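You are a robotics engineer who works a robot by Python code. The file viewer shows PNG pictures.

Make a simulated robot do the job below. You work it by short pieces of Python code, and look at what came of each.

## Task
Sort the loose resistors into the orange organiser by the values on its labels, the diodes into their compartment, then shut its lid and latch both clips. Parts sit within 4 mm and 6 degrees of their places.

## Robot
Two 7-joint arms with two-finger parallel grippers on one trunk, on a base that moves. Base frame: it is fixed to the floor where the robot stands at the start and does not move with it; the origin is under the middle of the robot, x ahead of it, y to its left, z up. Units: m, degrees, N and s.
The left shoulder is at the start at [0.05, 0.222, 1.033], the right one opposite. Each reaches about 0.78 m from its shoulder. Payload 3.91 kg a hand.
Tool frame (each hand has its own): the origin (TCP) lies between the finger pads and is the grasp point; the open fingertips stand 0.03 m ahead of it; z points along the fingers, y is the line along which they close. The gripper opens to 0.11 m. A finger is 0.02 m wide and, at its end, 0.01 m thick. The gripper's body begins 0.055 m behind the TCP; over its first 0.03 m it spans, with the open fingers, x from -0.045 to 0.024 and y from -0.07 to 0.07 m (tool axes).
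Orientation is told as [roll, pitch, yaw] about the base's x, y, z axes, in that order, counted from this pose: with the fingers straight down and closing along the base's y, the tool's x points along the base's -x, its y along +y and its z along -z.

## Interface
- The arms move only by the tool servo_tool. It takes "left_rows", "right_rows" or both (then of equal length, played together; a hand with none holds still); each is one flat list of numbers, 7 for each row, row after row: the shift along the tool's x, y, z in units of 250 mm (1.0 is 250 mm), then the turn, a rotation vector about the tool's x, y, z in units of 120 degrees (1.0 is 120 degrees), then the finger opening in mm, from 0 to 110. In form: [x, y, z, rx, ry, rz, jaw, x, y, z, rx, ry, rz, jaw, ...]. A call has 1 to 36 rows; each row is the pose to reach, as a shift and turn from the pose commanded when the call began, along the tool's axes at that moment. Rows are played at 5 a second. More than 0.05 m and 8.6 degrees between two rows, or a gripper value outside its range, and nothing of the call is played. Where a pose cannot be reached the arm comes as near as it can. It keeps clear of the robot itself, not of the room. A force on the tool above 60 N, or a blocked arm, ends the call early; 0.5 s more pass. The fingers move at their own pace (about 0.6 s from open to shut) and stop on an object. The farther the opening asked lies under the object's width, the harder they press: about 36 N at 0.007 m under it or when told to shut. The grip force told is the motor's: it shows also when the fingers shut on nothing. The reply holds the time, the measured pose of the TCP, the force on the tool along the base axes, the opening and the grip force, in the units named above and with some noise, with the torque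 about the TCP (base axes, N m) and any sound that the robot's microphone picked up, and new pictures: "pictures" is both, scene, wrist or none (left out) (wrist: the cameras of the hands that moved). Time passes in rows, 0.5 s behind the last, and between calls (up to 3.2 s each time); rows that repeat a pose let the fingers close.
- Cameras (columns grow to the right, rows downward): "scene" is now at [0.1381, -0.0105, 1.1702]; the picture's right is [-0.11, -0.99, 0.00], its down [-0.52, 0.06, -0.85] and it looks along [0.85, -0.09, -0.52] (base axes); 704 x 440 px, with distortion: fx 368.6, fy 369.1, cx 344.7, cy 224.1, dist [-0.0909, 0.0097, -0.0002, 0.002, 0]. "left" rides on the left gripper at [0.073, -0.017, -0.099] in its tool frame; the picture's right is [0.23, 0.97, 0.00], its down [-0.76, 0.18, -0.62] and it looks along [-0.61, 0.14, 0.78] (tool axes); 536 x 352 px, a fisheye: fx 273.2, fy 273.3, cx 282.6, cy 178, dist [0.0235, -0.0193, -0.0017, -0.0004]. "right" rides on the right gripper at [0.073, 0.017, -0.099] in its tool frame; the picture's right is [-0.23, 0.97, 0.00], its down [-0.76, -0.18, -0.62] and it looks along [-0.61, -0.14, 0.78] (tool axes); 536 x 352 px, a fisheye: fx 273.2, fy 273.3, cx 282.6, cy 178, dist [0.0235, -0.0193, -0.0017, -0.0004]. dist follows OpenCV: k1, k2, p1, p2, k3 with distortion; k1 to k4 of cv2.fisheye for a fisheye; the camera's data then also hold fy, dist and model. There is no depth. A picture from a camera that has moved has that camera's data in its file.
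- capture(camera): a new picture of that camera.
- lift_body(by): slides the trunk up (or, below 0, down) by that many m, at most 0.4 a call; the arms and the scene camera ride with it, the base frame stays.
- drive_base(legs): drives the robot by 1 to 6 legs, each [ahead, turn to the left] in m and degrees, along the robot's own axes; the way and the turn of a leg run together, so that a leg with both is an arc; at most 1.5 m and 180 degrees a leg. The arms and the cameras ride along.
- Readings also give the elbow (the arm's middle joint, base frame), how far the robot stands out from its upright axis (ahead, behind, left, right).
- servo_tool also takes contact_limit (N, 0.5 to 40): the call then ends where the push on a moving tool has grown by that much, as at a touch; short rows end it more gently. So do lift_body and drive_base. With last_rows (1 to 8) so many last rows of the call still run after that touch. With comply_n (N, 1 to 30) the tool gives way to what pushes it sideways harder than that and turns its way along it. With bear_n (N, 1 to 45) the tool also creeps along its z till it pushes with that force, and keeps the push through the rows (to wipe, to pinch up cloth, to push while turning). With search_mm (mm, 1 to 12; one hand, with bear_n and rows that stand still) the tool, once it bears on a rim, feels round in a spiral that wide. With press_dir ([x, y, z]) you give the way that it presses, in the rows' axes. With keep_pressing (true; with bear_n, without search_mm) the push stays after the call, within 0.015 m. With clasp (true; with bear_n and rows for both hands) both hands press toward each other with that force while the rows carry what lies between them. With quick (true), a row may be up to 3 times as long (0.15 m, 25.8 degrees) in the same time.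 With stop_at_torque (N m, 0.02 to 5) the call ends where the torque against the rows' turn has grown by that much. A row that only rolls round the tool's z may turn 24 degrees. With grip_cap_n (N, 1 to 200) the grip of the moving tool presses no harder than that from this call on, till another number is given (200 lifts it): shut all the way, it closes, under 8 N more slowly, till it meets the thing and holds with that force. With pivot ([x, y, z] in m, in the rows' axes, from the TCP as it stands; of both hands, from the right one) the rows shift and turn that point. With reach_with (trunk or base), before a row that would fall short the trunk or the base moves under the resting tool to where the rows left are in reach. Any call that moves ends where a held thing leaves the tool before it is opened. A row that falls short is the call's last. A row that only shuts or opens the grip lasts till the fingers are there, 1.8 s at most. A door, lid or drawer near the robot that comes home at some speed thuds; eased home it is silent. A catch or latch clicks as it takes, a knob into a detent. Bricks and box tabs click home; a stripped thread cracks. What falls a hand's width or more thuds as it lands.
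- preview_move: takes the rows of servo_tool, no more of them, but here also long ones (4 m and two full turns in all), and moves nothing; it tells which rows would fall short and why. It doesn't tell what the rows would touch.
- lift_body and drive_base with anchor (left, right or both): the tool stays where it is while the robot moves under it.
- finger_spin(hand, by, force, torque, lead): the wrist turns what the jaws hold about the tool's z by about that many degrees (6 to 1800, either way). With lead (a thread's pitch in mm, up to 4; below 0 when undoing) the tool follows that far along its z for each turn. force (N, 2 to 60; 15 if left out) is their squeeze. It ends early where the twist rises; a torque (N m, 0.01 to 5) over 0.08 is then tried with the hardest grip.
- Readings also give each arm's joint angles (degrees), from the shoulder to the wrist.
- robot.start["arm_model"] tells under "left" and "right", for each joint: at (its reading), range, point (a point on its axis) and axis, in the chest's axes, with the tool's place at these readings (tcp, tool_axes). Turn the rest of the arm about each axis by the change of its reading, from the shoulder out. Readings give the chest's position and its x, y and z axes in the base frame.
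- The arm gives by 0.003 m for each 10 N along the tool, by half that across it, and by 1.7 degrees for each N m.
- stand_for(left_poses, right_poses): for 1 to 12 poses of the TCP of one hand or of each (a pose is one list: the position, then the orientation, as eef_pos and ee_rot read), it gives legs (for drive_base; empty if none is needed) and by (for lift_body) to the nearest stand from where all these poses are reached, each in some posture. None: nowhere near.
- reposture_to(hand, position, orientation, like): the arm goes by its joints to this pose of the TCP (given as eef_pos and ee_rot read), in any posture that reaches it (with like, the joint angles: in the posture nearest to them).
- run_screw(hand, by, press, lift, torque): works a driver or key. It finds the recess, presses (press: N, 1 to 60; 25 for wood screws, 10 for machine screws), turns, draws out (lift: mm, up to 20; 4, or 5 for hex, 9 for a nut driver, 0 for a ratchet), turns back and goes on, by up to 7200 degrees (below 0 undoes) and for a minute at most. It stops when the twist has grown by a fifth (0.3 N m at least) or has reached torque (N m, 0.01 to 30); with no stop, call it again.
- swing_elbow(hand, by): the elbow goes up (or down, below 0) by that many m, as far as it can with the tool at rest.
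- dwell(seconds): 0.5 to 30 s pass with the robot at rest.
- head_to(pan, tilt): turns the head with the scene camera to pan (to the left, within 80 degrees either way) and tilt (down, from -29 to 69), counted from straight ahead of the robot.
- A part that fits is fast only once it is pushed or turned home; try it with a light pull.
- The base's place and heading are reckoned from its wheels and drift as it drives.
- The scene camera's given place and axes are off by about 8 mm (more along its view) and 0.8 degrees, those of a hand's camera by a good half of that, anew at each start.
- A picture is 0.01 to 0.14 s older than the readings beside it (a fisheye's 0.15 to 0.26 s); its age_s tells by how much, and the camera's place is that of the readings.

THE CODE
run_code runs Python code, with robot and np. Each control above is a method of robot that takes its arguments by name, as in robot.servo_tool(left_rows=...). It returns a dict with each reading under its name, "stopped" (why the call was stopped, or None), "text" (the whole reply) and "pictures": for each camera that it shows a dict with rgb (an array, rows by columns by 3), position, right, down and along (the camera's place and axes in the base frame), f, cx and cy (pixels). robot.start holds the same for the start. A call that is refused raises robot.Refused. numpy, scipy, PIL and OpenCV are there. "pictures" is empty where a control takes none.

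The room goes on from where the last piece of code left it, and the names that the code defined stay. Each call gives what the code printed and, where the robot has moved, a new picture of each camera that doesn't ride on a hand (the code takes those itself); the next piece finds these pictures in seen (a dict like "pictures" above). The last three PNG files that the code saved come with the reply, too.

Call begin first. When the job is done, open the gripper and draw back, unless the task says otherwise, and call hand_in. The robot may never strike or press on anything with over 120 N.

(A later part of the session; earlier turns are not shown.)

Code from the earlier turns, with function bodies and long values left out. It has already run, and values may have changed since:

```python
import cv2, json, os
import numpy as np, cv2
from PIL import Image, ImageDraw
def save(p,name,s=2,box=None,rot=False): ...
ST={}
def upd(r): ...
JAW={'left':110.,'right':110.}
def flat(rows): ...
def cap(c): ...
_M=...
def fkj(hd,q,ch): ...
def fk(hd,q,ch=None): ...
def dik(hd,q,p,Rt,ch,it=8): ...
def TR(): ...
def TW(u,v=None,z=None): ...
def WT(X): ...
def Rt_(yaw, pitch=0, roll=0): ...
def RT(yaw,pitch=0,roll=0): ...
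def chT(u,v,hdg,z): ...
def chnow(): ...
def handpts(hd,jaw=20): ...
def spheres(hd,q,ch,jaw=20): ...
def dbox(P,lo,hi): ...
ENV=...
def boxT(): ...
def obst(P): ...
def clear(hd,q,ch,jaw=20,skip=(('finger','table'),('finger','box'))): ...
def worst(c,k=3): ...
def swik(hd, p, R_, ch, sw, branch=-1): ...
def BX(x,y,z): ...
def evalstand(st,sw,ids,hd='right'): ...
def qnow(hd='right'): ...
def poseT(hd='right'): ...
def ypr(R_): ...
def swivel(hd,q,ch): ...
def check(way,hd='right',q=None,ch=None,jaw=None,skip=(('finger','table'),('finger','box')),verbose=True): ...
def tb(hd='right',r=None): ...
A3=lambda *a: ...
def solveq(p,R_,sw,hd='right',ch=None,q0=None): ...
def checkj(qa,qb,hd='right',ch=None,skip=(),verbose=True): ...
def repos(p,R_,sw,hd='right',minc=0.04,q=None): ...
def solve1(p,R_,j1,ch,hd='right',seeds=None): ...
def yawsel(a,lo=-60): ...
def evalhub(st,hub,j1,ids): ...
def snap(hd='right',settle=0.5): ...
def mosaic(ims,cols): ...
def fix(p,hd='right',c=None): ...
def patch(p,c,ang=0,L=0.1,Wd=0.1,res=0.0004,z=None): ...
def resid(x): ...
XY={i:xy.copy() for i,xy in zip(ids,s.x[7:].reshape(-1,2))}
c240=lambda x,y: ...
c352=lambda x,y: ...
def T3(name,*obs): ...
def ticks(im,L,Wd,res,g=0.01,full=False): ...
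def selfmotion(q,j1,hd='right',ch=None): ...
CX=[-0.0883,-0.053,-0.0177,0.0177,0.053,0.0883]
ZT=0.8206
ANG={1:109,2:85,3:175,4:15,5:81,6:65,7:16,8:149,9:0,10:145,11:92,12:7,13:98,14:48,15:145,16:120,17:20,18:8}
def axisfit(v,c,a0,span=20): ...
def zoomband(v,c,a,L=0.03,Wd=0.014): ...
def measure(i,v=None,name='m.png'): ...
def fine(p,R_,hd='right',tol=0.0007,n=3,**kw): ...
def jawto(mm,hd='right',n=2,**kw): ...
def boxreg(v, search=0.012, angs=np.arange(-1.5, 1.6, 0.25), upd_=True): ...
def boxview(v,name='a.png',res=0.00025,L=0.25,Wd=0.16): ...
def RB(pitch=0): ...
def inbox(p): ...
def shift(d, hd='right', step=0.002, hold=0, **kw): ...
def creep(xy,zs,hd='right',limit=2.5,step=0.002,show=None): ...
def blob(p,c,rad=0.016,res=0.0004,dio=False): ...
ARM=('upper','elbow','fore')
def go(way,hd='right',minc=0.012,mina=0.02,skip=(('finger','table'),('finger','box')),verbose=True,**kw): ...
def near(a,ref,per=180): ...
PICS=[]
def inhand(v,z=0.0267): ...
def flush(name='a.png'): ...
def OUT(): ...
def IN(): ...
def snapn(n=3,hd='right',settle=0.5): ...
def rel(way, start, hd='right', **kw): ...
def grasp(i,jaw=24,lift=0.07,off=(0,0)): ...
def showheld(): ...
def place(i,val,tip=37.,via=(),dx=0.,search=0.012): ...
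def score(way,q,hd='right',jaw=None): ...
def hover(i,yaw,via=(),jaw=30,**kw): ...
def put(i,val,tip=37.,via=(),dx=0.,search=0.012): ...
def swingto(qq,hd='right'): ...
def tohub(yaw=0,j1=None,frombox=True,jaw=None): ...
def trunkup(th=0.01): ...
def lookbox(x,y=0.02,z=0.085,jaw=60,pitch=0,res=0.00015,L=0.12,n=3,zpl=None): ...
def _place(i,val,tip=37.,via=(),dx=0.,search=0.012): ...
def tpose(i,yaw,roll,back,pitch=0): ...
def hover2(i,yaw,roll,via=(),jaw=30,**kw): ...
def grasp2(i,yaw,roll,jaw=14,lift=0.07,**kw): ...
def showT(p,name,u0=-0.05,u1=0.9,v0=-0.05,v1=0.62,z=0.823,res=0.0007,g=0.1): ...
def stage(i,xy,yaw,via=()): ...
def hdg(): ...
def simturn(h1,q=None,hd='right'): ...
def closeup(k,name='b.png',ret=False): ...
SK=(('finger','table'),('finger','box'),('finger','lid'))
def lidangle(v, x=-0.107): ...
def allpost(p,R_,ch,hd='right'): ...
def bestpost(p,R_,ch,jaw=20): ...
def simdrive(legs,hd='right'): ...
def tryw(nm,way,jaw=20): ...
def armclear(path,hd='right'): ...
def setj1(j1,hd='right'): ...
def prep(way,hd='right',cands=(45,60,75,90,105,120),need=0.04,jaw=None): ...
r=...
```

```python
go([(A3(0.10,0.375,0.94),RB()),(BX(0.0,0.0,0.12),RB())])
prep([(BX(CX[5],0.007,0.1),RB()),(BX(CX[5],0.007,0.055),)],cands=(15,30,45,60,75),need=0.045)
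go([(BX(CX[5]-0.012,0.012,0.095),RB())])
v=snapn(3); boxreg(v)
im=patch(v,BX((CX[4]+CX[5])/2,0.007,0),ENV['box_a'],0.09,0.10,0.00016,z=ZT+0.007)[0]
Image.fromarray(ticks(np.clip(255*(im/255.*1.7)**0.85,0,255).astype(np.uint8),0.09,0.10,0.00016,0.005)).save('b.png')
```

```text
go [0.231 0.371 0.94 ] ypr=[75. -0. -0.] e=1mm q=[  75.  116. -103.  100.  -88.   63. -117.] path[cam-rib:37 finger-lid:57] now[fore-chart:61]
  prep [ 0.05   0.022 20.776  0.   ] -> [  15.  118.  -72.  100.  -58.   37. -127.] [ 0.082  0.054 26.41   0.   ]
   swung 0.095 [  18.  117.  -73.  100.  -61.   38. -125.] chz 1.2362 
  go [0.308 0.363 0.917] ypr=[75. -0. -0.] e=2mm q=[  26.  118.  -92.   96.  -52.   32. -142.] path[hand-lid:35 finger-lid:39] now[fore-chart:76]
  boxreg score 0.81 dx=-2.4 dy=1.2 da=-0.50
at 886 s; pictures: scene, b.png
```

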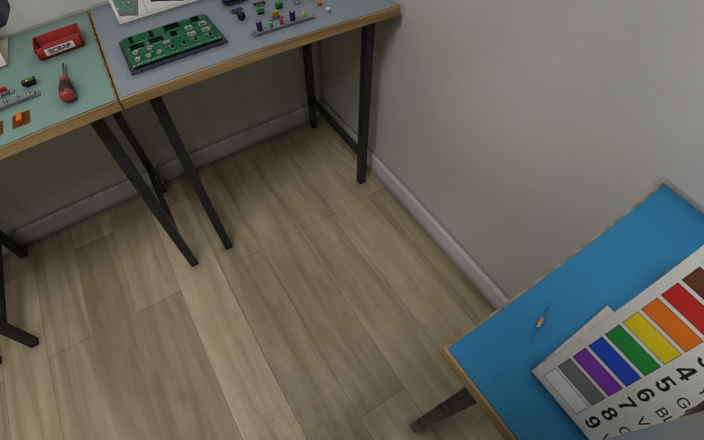

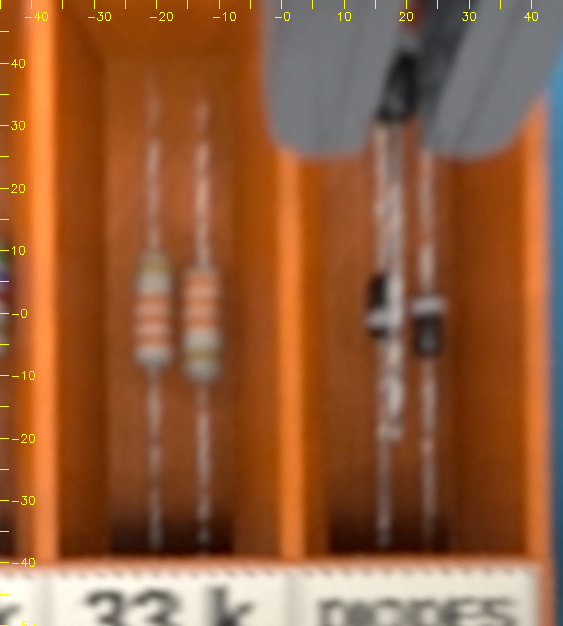

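```python
try:
    _place(3,'D',40,(),-0.0062)
    go([(BX(0.03,0.0,0.13),RB())],jaw=24)
    setj1(80)
    go([(A3(0.10,0.37,0.96),Rt_(20)),(A3(0.02,0.34,0.96),Rt_(-71))],astep=8)
finally: flush()
def pose1(yaw,pitch,roll,back=0):
    R_=Rt_(yaw,pitch,roll); c=A3(*XY[1],ZT+0.003+0.01*abs(np.sin(np.radians(pitch))))
    return c-(0.027+back)*R_[:,2],R_
def bestall(p,R_,ch,jaw=16):
    lo,hi=_M['right'][5].T; best=(-9,None,None)
    for q in allpost(p,R_,ch):
        m=np.minimum(q-lo,hi-q).min()
        if m<6 or q[5]<12: continue
        W=clear('right',q,ch,jaw); c=min(v for k,v in W.items() if k[0] in ARM)
        if c>best[0]: best=(c,q,W)
    return best
for st in [tuple(chnow()[0][:2])+(hdg(),1.238),(0.15,-0.245,120,1.238),(-0.05,-0.30,130,1.238)]:
    ch=chT(*st); print(np.round(st,2),(ch[0]+ch[1]@[0.05,-0.222,0]).round(3))
    for a in [(-71,0,-10),(-80,0,-11),(-71,-25,-10),(-71,25,-10),(-85,35,0)]:
        c,q,W=bestall(*pose1(*a),ch); print('  ',a,pose1(*a)[1][:,2].round(2),round(c,3),None if q is None else (q.round(0),worst(W,3)))
```

```text
go [0.309 0.358 0.888] ypr=[75.  0.  1.] e=1mm q=[  27.  114.  -96.   94.  -51.   28. -143.] path[hand-lid:28 finger-lid:36] now[fore-chart:60]
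  boxreg score 0.98 dx=-0.6 dy=-0.3 da=0.75
  boxreg score 0.90 dx=0.6 dy=-0.3 da=0.00
  release at [ 0.1  2.3 57.1] 
  go [0.259 0.367 0.95 ] ypr=[75.  0. -0.] e=3mm q=[  20.  120.  -78.  100.  -56.   38. -132.] path[hand-lid:41 finger-lid:43] now[fore-chart:95]
   swung -0.107 [  76.  121. -103.  100.  -87.   65. -121.] chz 1.2357 
  go [0.021 0.338 0.962] ypr=[-71.   1.   0.] e=3mm q=[ 73.  88. -88. 100. -94.  75.  60.] path[cam-rib:40 upper-chart:58] now[upper-chart:56]
[  0.15  -0.25 155.98   1.24] [ 0.194 -0.022  1.238]
   (-71, 0, -10) [-0.16 -0.06 -0.98] -0.022 (array([  87.,   84., -139.,  129., -132.,   43.,  108.]), 'hand-chart:-24 fore-chart:-22 fore-rib:-9')
   (-80, 0, -11) [-0.19 -0.03 -0.98] -0.019 (array([  88.,   84., -140.,  130., -137.,   43.,  120.]), 'hand-chart:-25 fore-chart:-19 fore-rib:-12')
   (-71, -25, -10) [-0.03 -0.45 -0.89] -0.019 (array([  92.,   80., -139.,  111.,  -73.,   44.,   60.]), 'fore-chart:-19 fore-rib:3 hand-chart:10')
   (-71, 25, -10) [-0.3   0.34 -0.89] -9 None
   (-85, 35, 0) [-0.05  0.57 -0.82] -0.029 (array([  70.,   51., -134.,  133., -155.,   96.,  166.]), 'fore-chart:-29 elbow-chart:-2 upper-chart:1')
[  0.15  -0.24 120.     1.24] [ 0.317 -0.091  1.238]
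   (-71, 0, -10) [-0.16 -0.06 -0.98] -0.016 (array([  96.,   24., -140.,  104.,  -98.,   33.,   93.]), 'hand-chart:-24 fore-chart:-16 fore-rib:2')
   (-80, 0, -11) [-0.19 -0.03 -0.98] -0.012 (array([  95.,   24., -140.,  105., -104.,   32.,  106.]), 'hand-chart:-25 fore-chart:-12 fore-rib:-0')
   (-71, -25, -10) [-0.03 -0.45 -0.89] -0.039 (array([  92.,   19., -140.,   80.,  -39.,   49.,   41.]), 'fore-chart:-39 fore-rib:8 hand-chart:10')
   (-71, 25, -10) [-0.3   0.34 -0.89] 0.026 (array([  90.,   23., -140.,  118., -152.,   55.,  137.]), 'cam-chart:-18 hand-chart:-12 finger-chart:-5')
   (-85, 35, 0) [-0.05  0.57 -0.82] 0.049 (array([  89.,    5., -140.,  111., -136.,   75.,  154.]), 'hand-chart:4 cam-chart:11 finger-chart:15')
[ -0.05  -0.3  130.     1.24] [ 0.088 -0.119  1.238]
   (-71, 0, -10) [-0.16 -0.06 -0.98] -0.016 (array([  95.,   87., -140.,  118., -107.,   42.,   56.]), 'hand-chart:-24 fore-chart:-16 fore-rib:13')
   (-80, 0, -11) [-0.19 -0.03 -0.98] -0.012 (array([ -54.,  104.,    1.,  119., -109.,   29.,   73.]), 'hand-chart:-25 fore-chart:-12 finger-chart:13')
   (-71, -25, -10) [-0.03 -0.45 -0.89] -0.041 (array([  -4.,   48.,   -2.,   97., -111.,  107.,   33.]), 'fore-chart:-41 fore-rib:-9 hand-chart:10')
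   (-71, 25, -10) [-0.3   0.34 -0.89] -9 None
   (-85, 35, 0) [-0.05  0.57 -0.82] -9 None
at 901 s; pictures: scene, a.png
```

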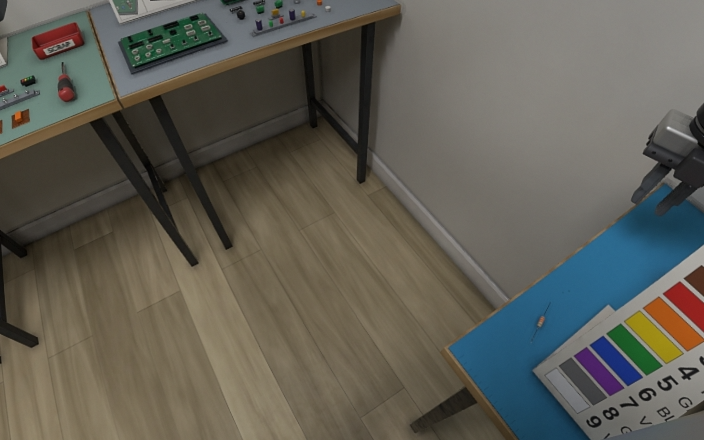

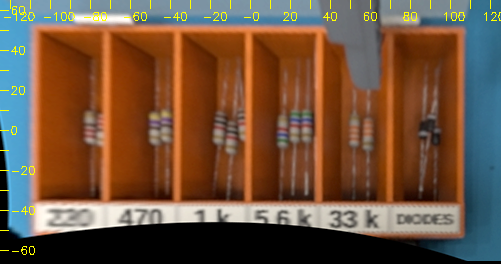

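```python
for st in [tuple(chnow()[0][:2])+(hdg(),1.238),(0.15,-0.245,130,1.238),(0.0,-0.28,140,1.238)]:
    ch=chT(*st); print(np.round(st,2),(ch[0]+ch[1]@[0.05,-0.222,0]).round(3))
    for a in [(-71,0,10),(-71,0,14),(-85,0,12),(-71,-20,10),(109,0,-12)]:
        c,q,W=bestall(*pose1(*a),ch); print('  ',a,pose1(*a)[1][:,2].round(2),round(c,3),None if q is None else (q.round(0),worst(W,4)))
```

```text
[  0.15  -0.25 155.98   1.24] [ 0.194 -0.022  1.238]
   (-71, 0, 10) [ 0.16  0.06 -0.98] -0.01 (array([  91.,   64., -140.,  124., -117.,   60.,  115.]), 'fore-chart:-10 hand-chart:-2 finger-chart:32 fore-rib:51')
   (-71, 0, 14) [ 0.23  0.08 -0.97] -0.008 (array([  91.,   61., -139.,  122., -113.,   63.,  115.]), 'fore-chart:-8 hand-chart:4 finger-chart:36 upper-chart:56')
   (-85, 0, 12) [ 0.21  0.02 -0.98] -0.012 (array([  91.,   64., -139.,  122., -111.,   60.,  124.]), 'fore-chart:-12 hand-chart:3 finger-chart:35 fore-rib:53')
   (-71, -20, 10) [ 0.27 -0.26 -0.93] -0.02 (array([  93.,   66., -139.,  110.,  -83.,   57.,   81.]), 'fore-chart:-20 hand-chart:23 finger-chart:47 fore-rib:52')
   (109, 0, -12) [ 0.2   0.07 -0.98] -0.01 (array([  91.,   63., -139.,  123., -115.,   62.,  -65.]), 'fore-chart:-10 hand-chart:1 finger-chart:34 fore-rib:53')
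[  0.15  -0.24 130.     1.24] [ 0.288 -0.064  1.238]
   (-71, 0, 10) [ 0.16  0.06 -0.98] 0.014 (array([  96.,   22., -140.,  104.,  -95.,   52.,  102.]), 'hand-chart:-2 fore-chart:14 finger-chart:32 fore-rib:57')
   (-71, 0, 14) [ 0.23  0.08 -0.97] 0.021 (array([  95.,   19., -140.,  102.,  -91.,   56.,  101.]), 'hand-chart:4 fore-chart:21 finger-chart:36 fore-rib:67')
   (-85, 0, 12) [ 0.21  0.02 -0.98] 0.012 (array([  96.,   21., -140.,  101.,  -88.,   53.,  110.]), 'hand-chart:3 fore-chart:12 finger-chart:35 cam-chart:54')
   (-71, -20, 10) [ 0.27 -0.26 -0.93] -0.017 (array([  94.,   22., -140.,   88.,  -61.,   57.,   66.]), 'fore-chart:-17 hand-chart:23 finger-chart:47 fore-rib:58')
   (109, 0, -12) [ 0.2   0.07 -0.98] 0.017 (array([  96.,   21., -140.,  103.,  -93.,   54.,  -79.]), 'hand-chart:1 fore-chart:17 finger-chart:34 fore-rib:62')
[  0.    -0.28 140.     1.24] [ 0.104 -0.078  1.238]
   (-71, 0, 10) [ 0.16  0.06 -0.98] 0.024 (array([ -23.,   44.,   -1.,  126., -146.,  102.,   55.]), 'hand-chart:-2 fore-chart:24 fore-rib:31 finger-chart:32')
   (-71, 0, 14) [ 0.23  0.08 -0.97] 0.03 (array([ -20.,   41.,   -3.,  125., -152.,  108.,   54.]), 'hand-chart:4 fore-chart:30 finger-chart:36 fore-rib:39')
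   (-85, 0, 12) [ 0.21  0.02 -0.98] 0.02 (array([ -19.,   43.,   -2.,  124., -145.,  106.,   68.]), 'hand-chart:3 fore-chart:20 fore-rib:31 finger-chart:35')
   (-71, -20, 10) [ 0.27 -0.26 -0.93] -0.02 (array([  93.,   70., -139.,  111.,  -90.,   63.,   66.]), 'fore-chart:-20 hand-chart:23 fore-rib:46 finger-chart:47')
   (109, 0, -12) [ 0.2   0.07 -0.98] 0.028 (array([ -21.,   41.,   -1.,  126., -150.,  106., -127.]), 'hand-chart:1 fore-chart:28 finger-chart:34 fore-rib:37')
at 901 s; pictures: none, as the robot has not moved
```

```python
c0=chnow()[0]
for hh in (100,115,130):
    ch=chT(c0[0],c0[1],hh,1.238); print(hh,(ch[0]+ch[1]@[0.05,-0.222,0]).round(3))
    for a in [(-90,45,0),(-90,55,0),(90,-45,0)]:
        c,q,W=bestall(*pose1(*a),ch); print('  ',a,pose1(*a)[1][:,2].round(2),round(c,3),None if q is None else (q.round(0),worst(W,4)))
ch=chnow()
for a in [(-90,45,0),(-90,55,0),(90,-45,0)]:
    for sw in (30,60):
      for br in (1,-1):
        q,e=swik('left',*pose1(*a),ch,sw,branch=br)
        if e<0.002: print('left',a,sw,q.round(0),worst(clear('left',q,ch,16),4))
tb('left')
```

```text
100 [ 0.36  -0.157  1.238]
   (-90, 45, 0) [-0.    0.71 -0.71] 0.079 (array([  83.,  -17., -138.,   94., -137.,   80.,  146.]), 'hand-chart:17 finger-chart:19 cam-chart:32 hand-table:43')
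   (-90, 55, 0) [-0.    0.82 -0.57] 0.068 (array([  76.,  -17., -138.,   92., -147.,   92.,  147.]), 'finger-chart:19 hand-chart:24 hand-table:28 cam-chart:50')
   (90, -45, 0) [ 0.    0.71 -0.71] 0.079 (array([  83.,  -17., -138.,   94., -137.,   80.,  -34.]), 'hand-chart:17 finger-chart:19 cam-table:30 hand-table:54')
115 [ 0.33  -0.106  1.238]
   (-90, 45, 0) [-0.    0.71 -0.71] 0.053 (array([  85.,   -6., -141.,  104., -136.,   85.,  158.]), 'hand-chart:17 finger-chart:19 cam-chart:32 hand-table:43')
   (-90, 55, 0) [-0.    0.82 -0.57] 0.037 (array([  78.,   -7., -141.,  101., -142.,   97.,  159.]), 'finger-chart:19 hand-chart:24 hand-table:28 elbow-chart:37')
   (90, -45, 0) [ 0.    0.71 -0.71] 0.053 (array([  85.,   -6., -141.,  104., -136.,   85.,  -22.]), 'hand-chart:17 finger-chart:19 cam-table:30 elbow-chart:53')
130 [ 0.288 -0.064  1.238]
   (-90, 45, 0) [-0.    0.71 -0.71] 0.014 (array([  81.,   10., -139.,  114., -139.,   93.,  165.]), 'elbow-chart:14 hand-chart:17 finger-chart:19 fore-chart:21')
   (-90, 55, 0) [-0.    0.82 -0.57] -0.007 (array([  74.,    8., -138.,  109., -145.,  106.,  165.]), 'elbow-chart:-7 elbow-rib:10 fore-chart:13 fore-rib:15')
   (90, -45, 0) [ 0.    0.71 -0.71] 0.021 (array([  82.,    9., -141.,  114., -138.,   92.,  -13.]), 'hand-chart:17 finger-chart:19 elbow-chart:21 fore-chart:27')
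left (-90, 45, 0) 30 [  26.  -17.  -87.   76.    5.  -53. -151.] hand-chart:17 finger-chart:19 hand-table:43 cam-chart:55
left (-90, 45, 0) 60 [  45.  -19. -106.   76.   14.  -50. -127.] hand-chart:17 finger-chart:19 hand-table:43 cam-chart:55
left (-90, 55, 0) 30 [  24.  -12.  -89.   78.   -5.  -42. -143.] finger-chart:19 hand-chart:24 hand-table:28 hand-rib:67
left (-90, 55, 0) 60 [  43.  -15. -109.   78.   -3.  -43. -115.] finger-chart:19 hand-chart:24 hand-table:28 hand-rib:67
left (90, -45, 0) 30 [ 26. -17. -87.  76.   5. -53.  29.] hand-chart:17 finger-chart:19 cam-table:30 hand-table:54
left (90, -45, 0) 60 [  45.  -19. -106.   76.   14.  -50.   53.] hand-chart:17 finger-chart:19 cam-table:30 hand-table:54
  t=901.2 T=[-0.2237 -0.2646  1.279 ] ypr=[166.2  -9.8  -0.1] F=[-0.3  0.5  0. ] gap=0.02 gf=0.1 q=[124.  46. -79. 115. -62. 109. -95.] sw=91 chz=1.233
at 901 s; pictures: none, as the robot has not moved
```

```python
def simanch(q,c,a,legs,hd='right'):
    c=np.array(c,float); ch=chT(c[0],c[1],a,c[2]); p,R_,_=fk(hd,q,ch); W={}; em=0; lo,hi=_M[hd][5].T; m=99
    for d,t in legs:
        n=max(2,int(abs(d)/0.015),int(abs(t)/2))
        for _ in range(n):
            a+=t/n; c[:2]+=d/n*np.array([np.cos(np.radians(a)),np.sin(np.radians(a))]); ch=chT(c[0],c[1],a,c[2])
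            q,e=dik(hd,q,p,R_,ch); em=max(em,e); m=min(m,np.minimum(q-lo,hi-q).min())
            for k,v in clear(hd,q,ch,JAW[hd]).items(): W[k]=min(W.get(k,9),v)
    print('  anch',c.round(3),round(a),q.round(0),f'err {em:.4f} lim {m:.0f}',worst(W,3)); return q,c,a,ch
q=qnow(); c=chnow()[0].copy(); a=hdg()
W1=[(A3(-0.07,0.30,1.02),Rt_(-71)),(A3(-0.12,0.18,1.03),Rt_(-80))]
q,*_=check(W1,q=q)
q,c,a,ch=simanch(q,c,a,[[0,115-a]])
W2=[(A3(-0.08,0.04,1.0),Rt_(-85,0))]
q,*_=check(W2,q=q,ch=ch)
q,c,a,ch=simanch(q,c,a,[[-0.14,0]])
W3=[(A3(0.03,0.03,0.95),Rt_(-90,30)),pose1(-90,45,0,0.06),pose1(-90,45,0)]
q,*_=check(W3,q=q,ch=ch,jaw=20)
```

```text
sim q=[ 82.  62. -82. 109. -94.  92. 103.] sw=87 err=0.0000 limit J6:23 | upper-chart:46 elbow-chart:55 fore-chart:60 upper-rib:77
  anch [ 0.15  -0.245  1.233] 115 [ 86.  -5. -86.  57. -96.  92.  77.] err 0.0000 lim 18 elbow-chart:37 upper-chart:42 fore-chart:50
  sim q=[ 81.  -0. -89.  92. -99.  91. 112.] sw=83 err=0.0000 limit J2:20 | elbow-chart:38 elbow-rib:46 fore-chart:58 fore-rib:59
  anch [ 0.209 -0.372  1.233] 115 [ 83.  -9. -87.  52. -98.  89.  81.] err 0.0000 lim 14 elbow-rib:48 elbow-chart:49 fore-rib:65
  sim q=[  74.    6. -120.   79. -146.   77.  124.] sw=105 err=0.0000 limit J2:18 | finger-chart:16 hand-chart:17 cam-chart:32 hand-table:43
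at 901 s; pictures: none, as the robot has not moved
```

```python
go([(A3(-0.27,-0.50,1.2),Rt_(185,-10))],hd='left')
go(W1,jaw=22)
r=upd(robot.drive_base(legs=[[0,float((115-hdg())/1.025)]],anchor='right')); tb('right',r); print(chnow()[0],hdg())
go(W2)
r=upd(robot.drive_base(legs=[[-0.14,0]],anchor='right')); tb('right',r); print(chnow()[0],hdg())
trunkup()
```

```text
Traceback (most recent call last):
  File "code107", line 2, in <module>
    go([(A3(-0.27,-0.50,1.2),Rt_(185,-10))],hd='left')
    ~~^^^^^^^^^^^^^^^^^^^^^^^^^^^^^^^^^^^^^^^^^^^^^^^^
RuntimeError: unsafe path err=0.0081 upper-table:525 hand-rib:537 finger-rib:543 cam-rib:549 q=[ 119.   95.  -82.  126.  -78.  115. -119.] lim=0
at 901 s; pictures: none, as the robot has not moved
```

```python
go([(A3(-0.33,-0.46,1.12),Rt_(185,-10))],hd='left')
go(W1,jaw=22)
r=upd(robot.drive_base(legs=[[0,float((115-hdg())/1.025)]],anchor='right')); tb('right',r); print(chnow()[0],hdg())
go(W2)
r=upd(robot.drive_base(legs=[[-0.14,0]],anchor='right')); tb('right',r); print(chnow()[0],hdg())
trunkup()
```

```text
go [-0.331 -0.463  1.12 ] ypr=[-175.  -10.    0.] e=3mm q=[ 108.   88.  -93.  122.  -91.   98. -118.] path[finger-bench:504 upper-table:525] now[upper-table:527]
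  go [-0.12   0.183  1.032] ypr=[-80.   0.  -0.] e=4mm q=[ 79.  62. -80. 108. -94.  92. 102.] path[upper-chart:48 elbow-chart:57] now[upper-chart:45]
  t=911.6 T=[-0.1206  0.184   1.031 ] ypr=[-80.2  -0.3  -0. ] F=[-0.2  0.2 -0.4] gap=0.0221 gf=0.1 q=[ 86.  -3. -85.  57. -96.  92.  76.] sw=83 chz=1.234 
   > stops so far: 2
[ 0.1504 -0.2441  1.2345] 115.8855640627303
  go [-0.077  0.043  1.002] ypr=[-85.   0.   0.] e=5mm q=[  81.    1.  -88.   93. -100.   92.  112.] path[elbow-chart:34 elbow-rib:44] now[elbow-chart:35]
  t=916.2 T=[-0.0772  0.0459  1.0014] ypr=[-85.1   0.    0.1] F=[-0.   0.8 -0.3] gap=0.0221 gf=0.1 q=[ 83.  -8. -87.  53. -98.  89.  82.] sw=83 chz=1.234 
   > stops so far: 2
[ 0.2103 -0.3682  1.2345] 115.88394492176005
at 916 s; pictures: scene
```

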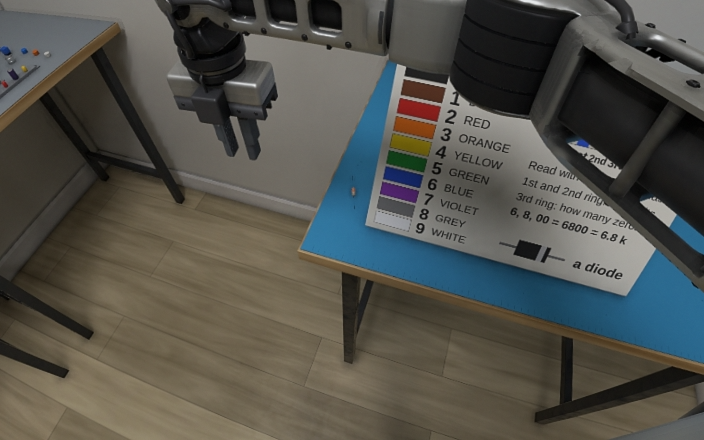

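```python
p,R_=pose1(-90,45,0,0.06)
go([(A3(0.0,0.03,0.96),Rt_(-90,30)),(p+[-0.015,0,0],R_)],jaw=24)
v,im=measure(1,name=None); PICS.append(im); flush()
showT(v,'b.png',-0.03,0.17,0.0,0.26,z=ZT+0.002,res=0.0004,g=0.02)
```

```text
go [0.032 0.081 0.895] ypr=[-90.  45.  -0.] e=4mm q=[  78.    5. -117.   89. -142.   87.  127.] path[finger-chart:33 hand-chart:75] now[elbow-chart:120]
  part 1: [0.0536 0.1411 0.8239] moved [0.0061 0.0011] area 139 angle 108.7 (was 109.0) score 22.9
at 919 s; pictures: scene, a.png, b.png
```

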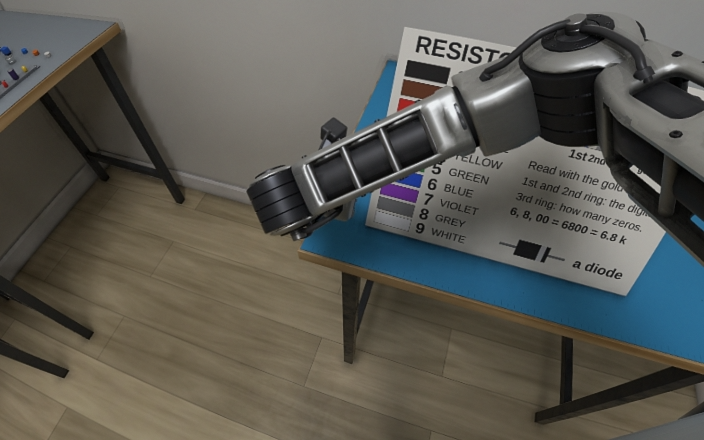

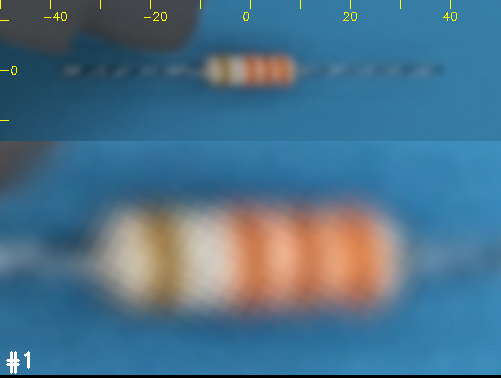

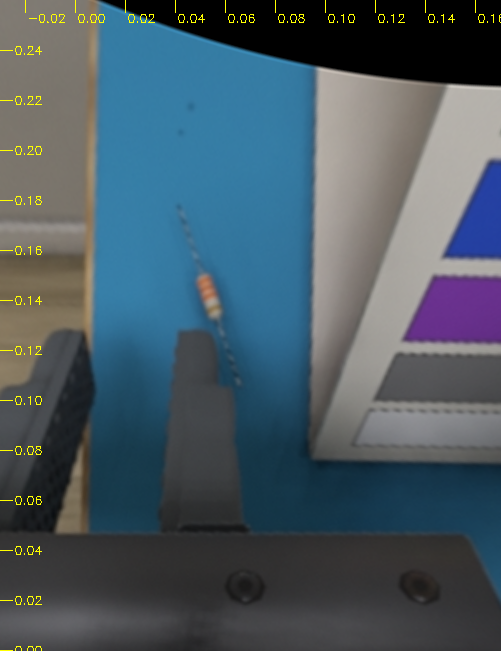

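```python
ENV.update(ch_u=(0.093,0.518),ribs=(0.179,0.434),ch_b=0.075)
p,R_=pose1(-88,45,0,0); p=p+[-0.001,0.004,0]
go([(p+[0,-0.012,0.022],R_)],jaw=22,step=0.01,hold=1)
v,im=measure(1,name=None)
p,R_=pose1(-88,45,0,0); p=p+[-0.001,0.004,0]
print(check([(p,R_)])[2])
rel([(p+[0,0,0.009],R_)],poseT())
r=shift([0,0,-0.015],step=0.001,contact_limit=2.5); p1=poseT()[0]; print(bool(r['stopped']),(p1-p)*1000)
v=snapn(2); save(v,'b.png',4,rot=True,box=(180,30,380,190))
```

```text
go [0.054 0.11  0.868] ypr=[-88.  45.  -0.] e=5mm q=[  77.   10. -119.   87. -146.   80.  125.] path[finger-chart:15 hand-chart:33] now[elbow-chart:110]
Traceback (most recent call last):
  File "code110", line 5, in <module>
    v,im=measure(1,name=None)
         ~~~~~~~^^^^^^^^^^^^^
RuntimeError: not found
at 921 s; pictures: scene
```

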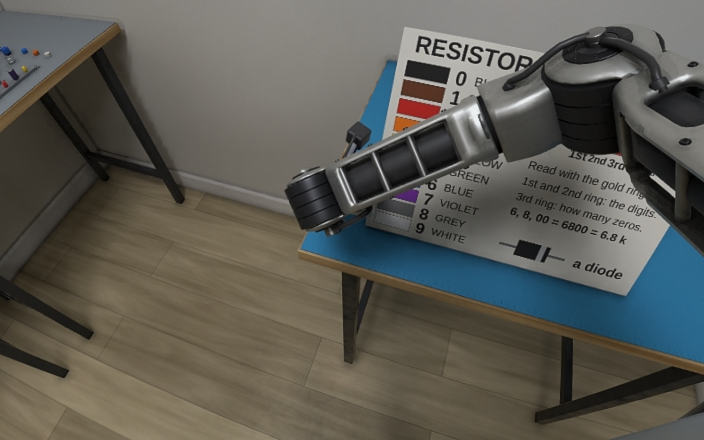

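```python
v=snapn(2); im=patch(v,(*XY[1],ZT+0.0033),0,0.09,0.09,0.00018)[0]; Image.fromarray(ticks(np.clip(im*1.4,0,255).astype(np.uint8),0.09,0.09,0.00018,0.005)).save('b.png'); tb()
```

```text
t=921.4 T=[0.0539 0.1104 0.868 ] ypr=[-88.4  44.9  -0.1] F=[ 0.1  0.5 -0.6] gap=0.0222 gf=0.1 q=[  77.   10. -119.   87. -146.   80.  125.] sw=105 chz=1.233
at 921 s; pictures: scene, b.png
```

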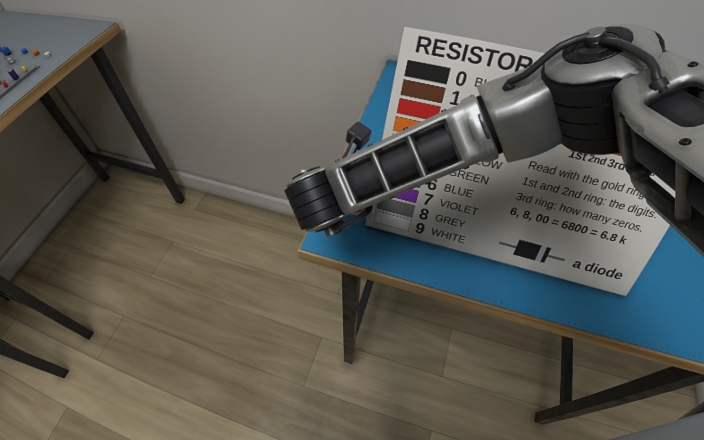

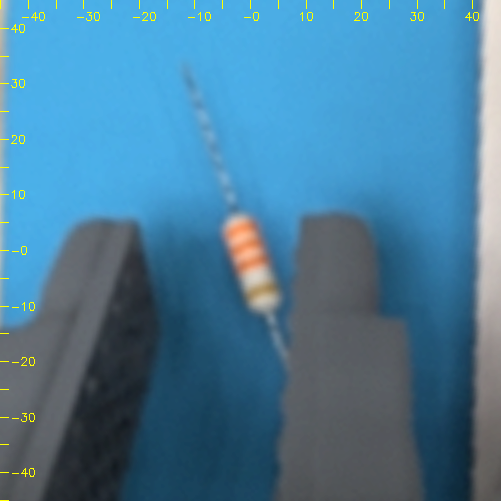

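```python
XY[1]=XY[1]+[-0.0002,-0.0022]
p,R_=pose1(-88,45,0,0); p=p+[0,0.004,0]
check([(p,R_)])
rel([(p+[0,0,0.009],R_)],poseT())
r=shift([0,0,-0.015],step=0.001,contact_limit=2.5); p1=poseT()[0]; print(bool(r['stopped']),(p1-p)*1000)
assert r['stopped'] and (p1-p)[2]<0.002
r=jawto(0,n=4,grip_cap_n=15); print(ST['right_finger_gap'],ST['right_force'])
shift([0,-0.004,0.012],step=0.003)
v=snapn(2); save(v,'b.png',3,rot=True,box=(180,30,380,190)); print(ST['right_finger_gap'])
```

```text
sim q=[  75.    9. -120.   83. -147.   76.  124.] sw=106 err=0.0000 limit J5:17 | hand-chart:14 finger-chart:14 cam-chart:29 hand-table:43
True [-0.4772  0.256  -2.263 ]
0.005 [-0.4, 0.2, -0.1]
0.005
at 931 s; pictures: scene, b.png
```

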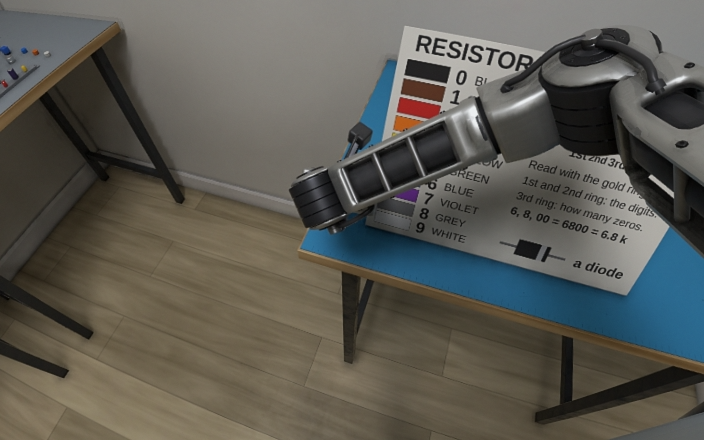

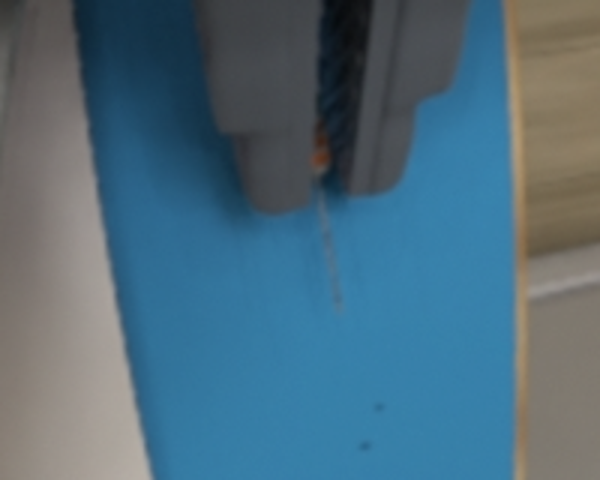

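```python
try:
    shift([-0.004,-0.084,0],step=0.008)
    r=shift([0,0,-0.017],step=0.001,contact_limit=2.5); print(bool(r['stopped']),poseT()[0]-p1); assert r['stopped']
    jawto(14,n=3); shift([0,-0.004,0.025],step=0.005)
    XY[1]=XY[1]+[-0.004,-0.088]; ANG[1]=92
    go([(A3(XY[1][0]-0.01,XY[1][1]-0.01,0.905),Rt_(-88,10))],jaw=28)
    go([(A3(*XY[1],ZT+0.047),Rt_(-88))],step=0.012,hold=1)
    v,im=measure(1,name=None); PICS.append(im)
    assert check([(A3(*XY[1],ZT+0.03),Rt_(near(ANG[1],-88)))])[2]>0.012
    grasp(1,jaw=20,lift=0.03)
finally: flush()
```

```text
True [-0.0026 -0.0874  0.0014]
  go [0.038 0.041 0.907] ypr=[-88.  10.   0.] e=3mm q=[  78.   14. -101.   89. -112.   78.  104.] path[finger-chart:39 cam-chart:57] now[elbow-chart:107]
  go [0.05  0.05  0.864] ypr=[-88.   0.  -0.] e=4mm q=[  72.   16.  -99.   81. -106.   73.   92.] path[cam-chart:12 finger-chart:30] now[fore-rib:86]
  part 1: [0.0483 0.0524 0.8239] moved [-0.0011  0.0015] area 134 angle 92.4 (was 92.0) score 30.9
  sim q=[  71.   15. -100.   77. -106.   72.   90.] sw=90 err=0.0000 limit J2:38 | cam-chart:9 finger-chart:25 hand-chart:37 hand-rib:72
Traceback (most recent call last):
  File "code113", line 10, in <module>
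    assert check([(A3(*XY[1],ZT+0.03),Rt_(near(ANG[1],-88)))])[2]>0.012
           ^^^^^^^^^^^^^^^^^^^^^^^^^^^^^^^^^^^^^^^^^^^^^^^^^^^^^^^^^^^^
AssertionError
at 942 s; pictures: scene, a.png
```

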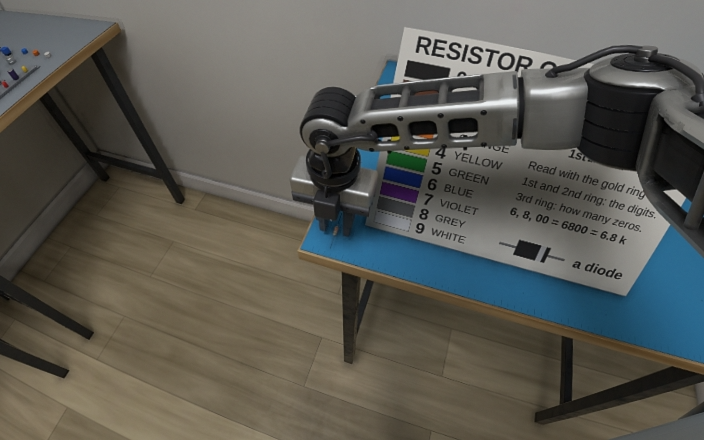

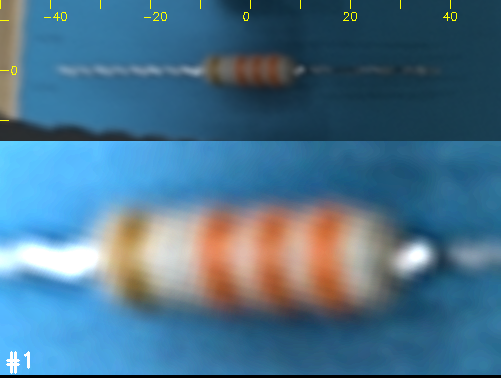

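```python
try:
    ANG[1]=99
    print(check([(A3(*XY[1],ZT+0.03),Rt_(-81))])[2])
    grasp(1,jaw=20,lift=0.03)
finally: flush()
q=qnow(); c=chnow()[0].copy(); a=hdg()
W4=[(A3(0.0,0.04,0.92),Rt_(-81)),(A3(-0.07,0.045,0.99),Rt_(-81))]
q,*_=check(W4,q=q)
q,c,a,ch=simanch(q,c,a,[[0.125,0]])
W5=[(A3(-0.115,0.17,1.03),Rt_(-80))]
q,*_=check(W5,q=q,ch=ch)
q,c,a,ch=simanch(q,c,a,[[0,156-a]])
W6=[(A3(-0.07,0.30,1.02),Rt_(-71)),(A3(0.03,0.36,0.97),Rt_(-40))]
q,*_=check(W6,q=q,ch=ch)
```

```text
sim q=[  71.   15. -100.   77. -105.   72.   84.] sw=90 err=0.0000 limit J2:38 | cam-chart:13 finger-chart:25 hand-chart:32 hand-rib:72
0.012531979457440126
  touch z=0.8509 off=[1.2 0.1] stopped=True
  gap 0.0054 F [0.3, 0.1, -0.1]
  held gap 0.0054
  sim q=[ 84.  -6. -92.  56. -94.  85.  79.] sw=89 err=0.0000 limit J2:17 | cam-chart:36 hand-chart:56 finger-chart:59 hand-rib:85
  anch [ 0.156 -0.257  1.235] 116 [ 84.   3. -94.  91. -96.  86. 106.] err 0.0000 lim 19 elbow-chart:52 elbow-rib:62 fore-chart:69
  sim q=[ 88.  -3. -90.  58. -92.  89.  77.] sw=89 err=0.0000 limit J2:20 | elbow-chart:55 elbow-rib:66 fore-chart:71 fore-rib:75
  anch [ 0.156 -0.257  1.235] 156 [ 87.  62. -90. 108. -92.  89. 102.] err 0.0000 lim 23 elbow-chart:54 upper-chart:58 fore-chart:65
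  sim q=[ 80.  87. -94.  92. -91.  77.  21.] sw=99 err=0.0000 limit J6:27 | upper-chart:57 elbow-chart:61 fore-chart:66 fore-rib:88
at 951 s; pictures: scene, a.png
```

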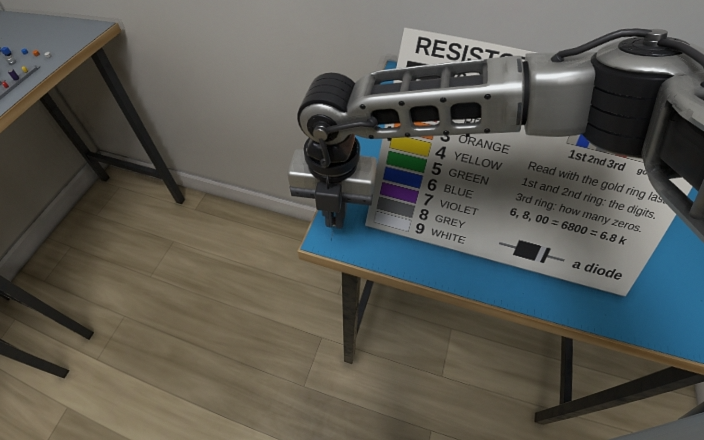

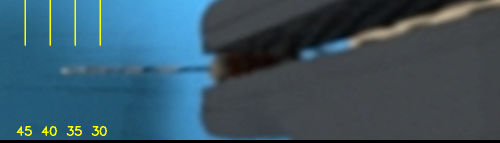

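```python
go(W4,step=0.025)
r=upd(robot.drive_base(legs=[[0.128,0]],anchor='right')); tb('right',r); print(chnow()[0],hdg())
go(W5)
r=upd(robot.drive_base(legs=[[0,float((157-hdg())/1.025)]],anchor='right')); tb('right',r); print(chnow()[0],hdg())
trunkup(0.007)
go(W6)
go([(A3(0.10,0.375,0.96),Rt_(30)),(BX(-0.05,-0.003,0.12),RB())],astep=8)
v=snapn(3); boxreg(v,search=0.02); boxview(v,'a.png',0.0003); print(ST['right_finger_gap'])
```

```text
go [-0.072  0.046  0.99 ] ypr=[-81.   0.   0.] e=2mm q=[ 84.  -6. -92.  55. -94.  86.  78.] path[cam-chart:36 hand-chart:56] now[fore-rib:159]
  t=955.9 T=[-0.0723  0.0454  0.9901] ypr=[-80.8   0.2   0.3] F=[-0.1 -0.1 -1. ] gap=0.0051 gf=15.4 q=[ 84.   2. -94.  91. -97.  86. 106.] sw=88 chz=1.235 
   > stops so far: 2
[ 0.1552 -0.2536  1.2352] 115.89105994677165
  go [-0.114  0.171  1.027] ypr=[-80.   0.  -0.] e=3mm q=[ 88.  -3. -90.  59. -92.  89.  78.] path[elbow-chart:53 elbow-rib:65] now[elbow-chart:75]
  t=963.5 T=[-0.1138  0.1714  1.027 ] ypr=[-79.8   0.    0.2] F=[ 0.9  0.8 -0.1] gap=0.0051 gf=15.4 q=[ 85.  62. -88. 108. -93.  89. 102.] sw=89 chz=1.235 
   > stops so far: 2
[ 0.155  -0.2533  1.2352] 155.90411504291424
  go [0.029 0.36  0.97 ] ypr=[-40.  -0.  -0.] e=1mm q=[ 75.  87. -88.  93. -91.  77.  22.] path[upper-chart:55 elbow-chart:62] now[upper-chart:58]
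  go [0.181 0.383 0.941] ypr=[75.  0.  1.] e=1mm q=[  71.  107.  -97.   95.  -86.   65. -113.] path[cam-rib:55 upper-chart:58] now[fore-chart:64]
  boxreg score 0.98 dx=5.7 dy=0.0 da=-0.75
0.0051
at 970 s; pictures: scene, a.png
```

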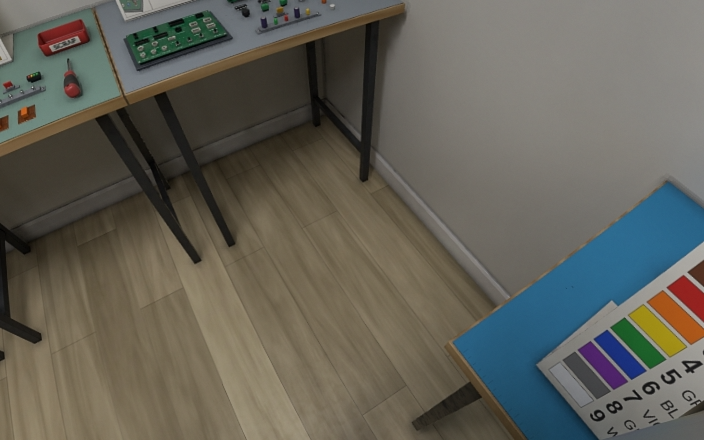

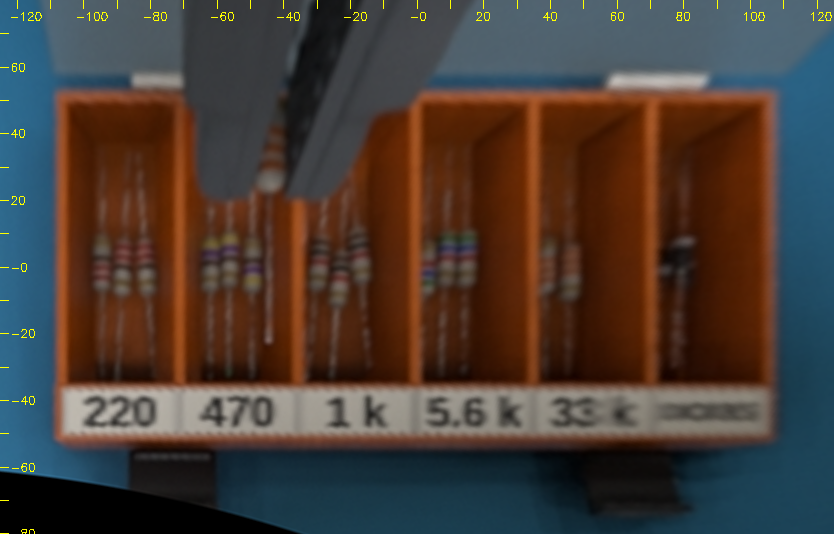

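```python
try:
    go([(BX(0.02,0.0,0.12),RB())])
    prep([(BX(CX[4],0.007,0.1),RB()),(BX(CX[4],0.007,0.05),)],cands=(15,30,45,60),need=0.045)
    _place(1,'33k',37.5,(),0.0008)
    upd(robot.dwell(seconds=2))
    Image.fromarray(np.hstack([closeup(4,None),closeup(5,None)])).save('b.png')
finally: flush()
```

```text
go [0.253 0.367 0.94 ] ypr=[75.  0. -0.] e=1mm q=[  73.  117. -103.   98.  -85.   62. -120.] path[cam-rib:36 finger-lid:57] now[fore-chart:63]
  prep [ 0.059  0.031 27.358  0.   ] -> [  15.  118.  -75.   98.  -54.   36. -133.] [ 0.087  0.059 29.438  0.   ]
   swung 0.09 [  21.  117.  -77.   98.  -58.   39. -130.] chz 1.2353 
  go [0.287 0.362 0.889] ypr=[74. -0. -0.] e=2mm q=[  23.  112.  -87.   93.  -56.   31. -135.] path[hand-lid:28 finger-lid:36] now[fore-chart:61]
  boxreg score 0.99 dx=-1.5 dy=0.0 da=0.00
  boxreg score 0.99 dx=0.6 dy=0.3 da=0.00
  release at [-0.6  0.6 50.4] 
  boxreg score 0.97 dx=1.2 dy=-0.3 da=-0.25
  boxreg score 0.94 dx=-0.6 dy=0.6 da=0.00
at 985 s; pictures: scene, b.png, a.png
```

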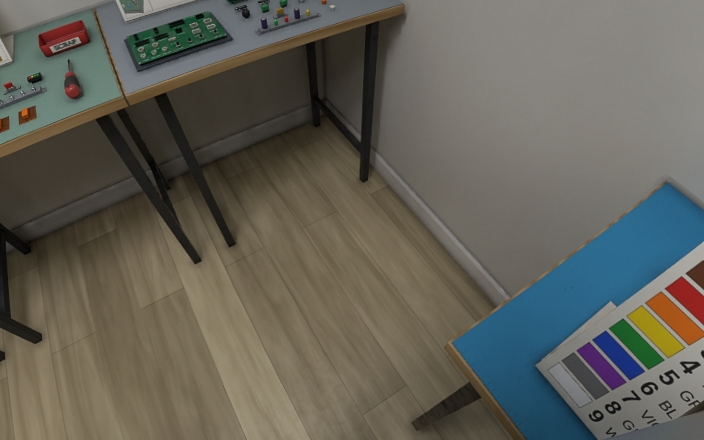

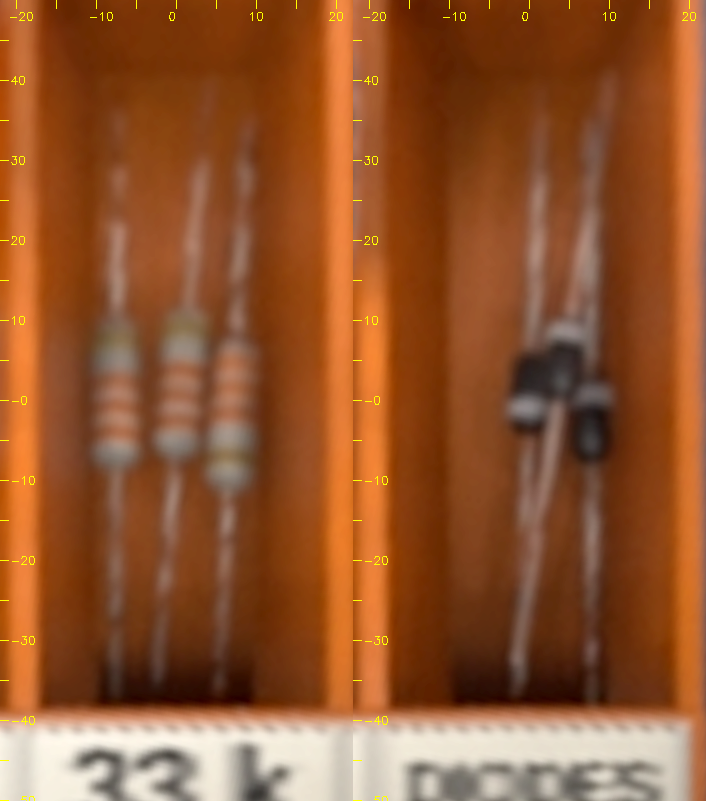

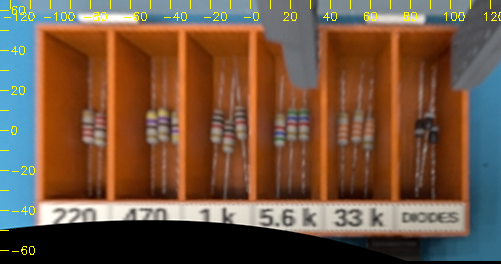

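```python
def centre(x,y,z,R_=None,n=3,tol=0.0009):
    R_=RB() if R_ is None else R_
    go([(BX(x,y,z),R_)],verbose=False)
    for _ in range(n):
        v=snapn(2); boxreg(v,angs=[0.]); e=inbox(v['tool'][0])[:2]-[x,y]
        if np.abs(e).max()<tol: break
        shift(boxT()[1]@[-e[0]*0.85,-e[1]*0.85,0],step=0.001)
    return v
jawto(0,n=8); upd(robot.dwell(seconds=2)); print(ST['right_finger_gap'])
v=centre(CX[5]+0.001,0.009,0.062)
z=inbox(poseT()[0])[2]
r=shift([0,0,0.047-z],step=0.002,contact_limit=2.5); print(bool(r['stopped']),inbox(poseT()[0]))
if not r['stopped']:
    r=shift([0,0,-0.011],step=0.0005,contact_limit=3); print(bool(r['stopped']),inbox(poseT()[0]))
shift([0,0,0.004],step=0.001); shift([0,0,0.03],step=0.006)
closeup(5);
```

```text
0.0
  boxreg score 0.95 dx=-0.3 dy=-0.3 da=0.00
False [0.0883 0.0103 0.0449]
True [0.0874 0.011  0.0402]
  boxreg score 0.93 dx=1.2 dy=0.6 da=0.00
at 1003 s; pictures: scene, b.png
```

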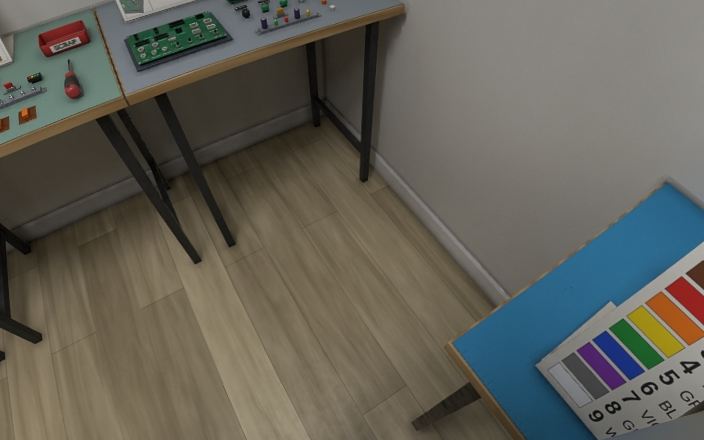

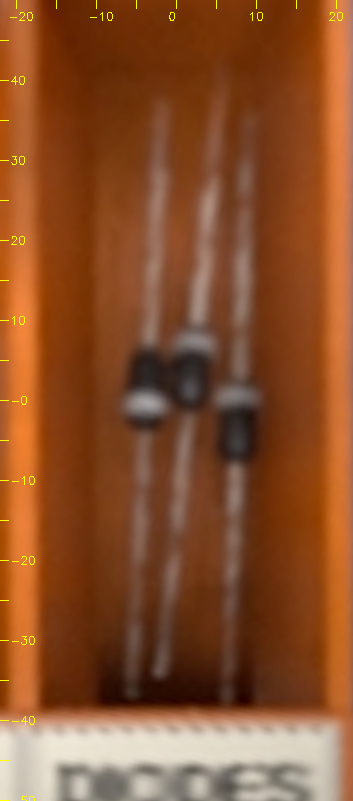

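```python
def touchparts(k,dx=0.,dy=0.,yaw=0.,zt=0.047):
    if ST['right_finger_gap']>0.001:
        jawto(0,n=8); upd(robot.dwell(seconds=2.5))
    centre(CX[k]+dx,0.007+dy,0.062,Rt_(ENV['box_a']+90+yaw))
    z=inbox(poseT()[0])[2]
    r=shift([0,0,zt-z],step=0.002,contact_limit=2.5); assert not r['stopped']
    r=shift([0,0,-0.012],step=0.0005,contact_limit=2.5); print('  touch',bool(r['stopped']),inbox(poseT()[0])); assert r['stopped']
def rub(dx=0.,dy=0.,da=0.,dz=0.0005,n=6):
    R_=poseT()[1]; t=R_.T@(boxT()[1]@[dx,dy,0]); rows=[[0,0,dz/0.25,0,0,0,0]]*2
    for i in range(1,n+1): rows.append([t[0]*i/n/0.25,t[1]*i/n/0.25,dz/0.25,0,0,-da*i/n/120,0])
    r=upd(robot.servo_tool(right_rows=flat(rows),contact_limit=8)); print('  rub F',(np.array(ST['right_force'])@TR()).round(1),r['stopped'] or '')
    shift([0,0,0.004],step=0.001); shift([0,0,0.025],step=0.006)
def closeup(k,name='b.png',jaw=0):
    go([(BX(CX[k]+0.017,0.014,0.105),RB())],jaw=jaw,verbose=False); v=snapn(4); boxreg(v)
    im=patch(v,BX(CX[k],0.007,0),ENV['box_a'],0.036,0.10,0.000125,z=ZT+0.007)[0]
    im=ticks(np.clip(255*(im/255.*1.7)**0.85,0,255).astype(np.uint8),0.036,0.10,0.000125,0.005)
    if name: Image.fromarray(im).save(name)
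    return im
def closeup(k,name='b.png'):
    go([(BX(CX[k]+0.017,0.010,0.08),RB())],jaw=70,verbose=False); v=snapn(4,settle=1.5); boxreg(v)
    im=patch(v,BX(CX[k],0.007,0),ENV['box_a'],0.036,0.10,0.000125,z=ZT+0.007)[0]
    im=ticks(np.clip(255*(im/255.*1.7)**0.85,0,255).astype(np.uint8),0.036,0.10,0.000125,0.005)
    if name: Image.fromarray(im).save(name)
    return im
touchparts(5,dx=0.0005,dy=0.001,yaw=-1.5); rub(da=3.2)
ims=[closeup(5,None),closeup(3,None),closeup(2,None)]
Image.fromarray(np.hstack(ims)).save('b.png'); tb()
```

```text
boxreg score 0.92 dx=-0.3 dy=-0.3 da=0.00
  boxreg score 0.94 dx=0.3 dy=0.0 da=0.00
  touch True [0.0877 0.0079 0.0382]
  rub F [-0.8 -0.2  2.4] 
  boxreg score 0.94 dx=-1.2 dy=-0.3 da=0.00
  boxreg score 0.82 dx=1.5 dy=-0.3 da=0.00
  boxreg score 0.96 dx=-0.6 dy=0.9 da=0.25
  t=1030.1 T=[0.2344 0.382  0.8992] ypr=[74.5 -0.1  0.2] F=[-0.5 -0.9  1. ] gap=0.0698 gf=0.0 q=[  18.  109.  -74.   91.  -62.   38. -126.] sw=145 chz=1.235
at 1030 s; pictures: scene, b.png
```

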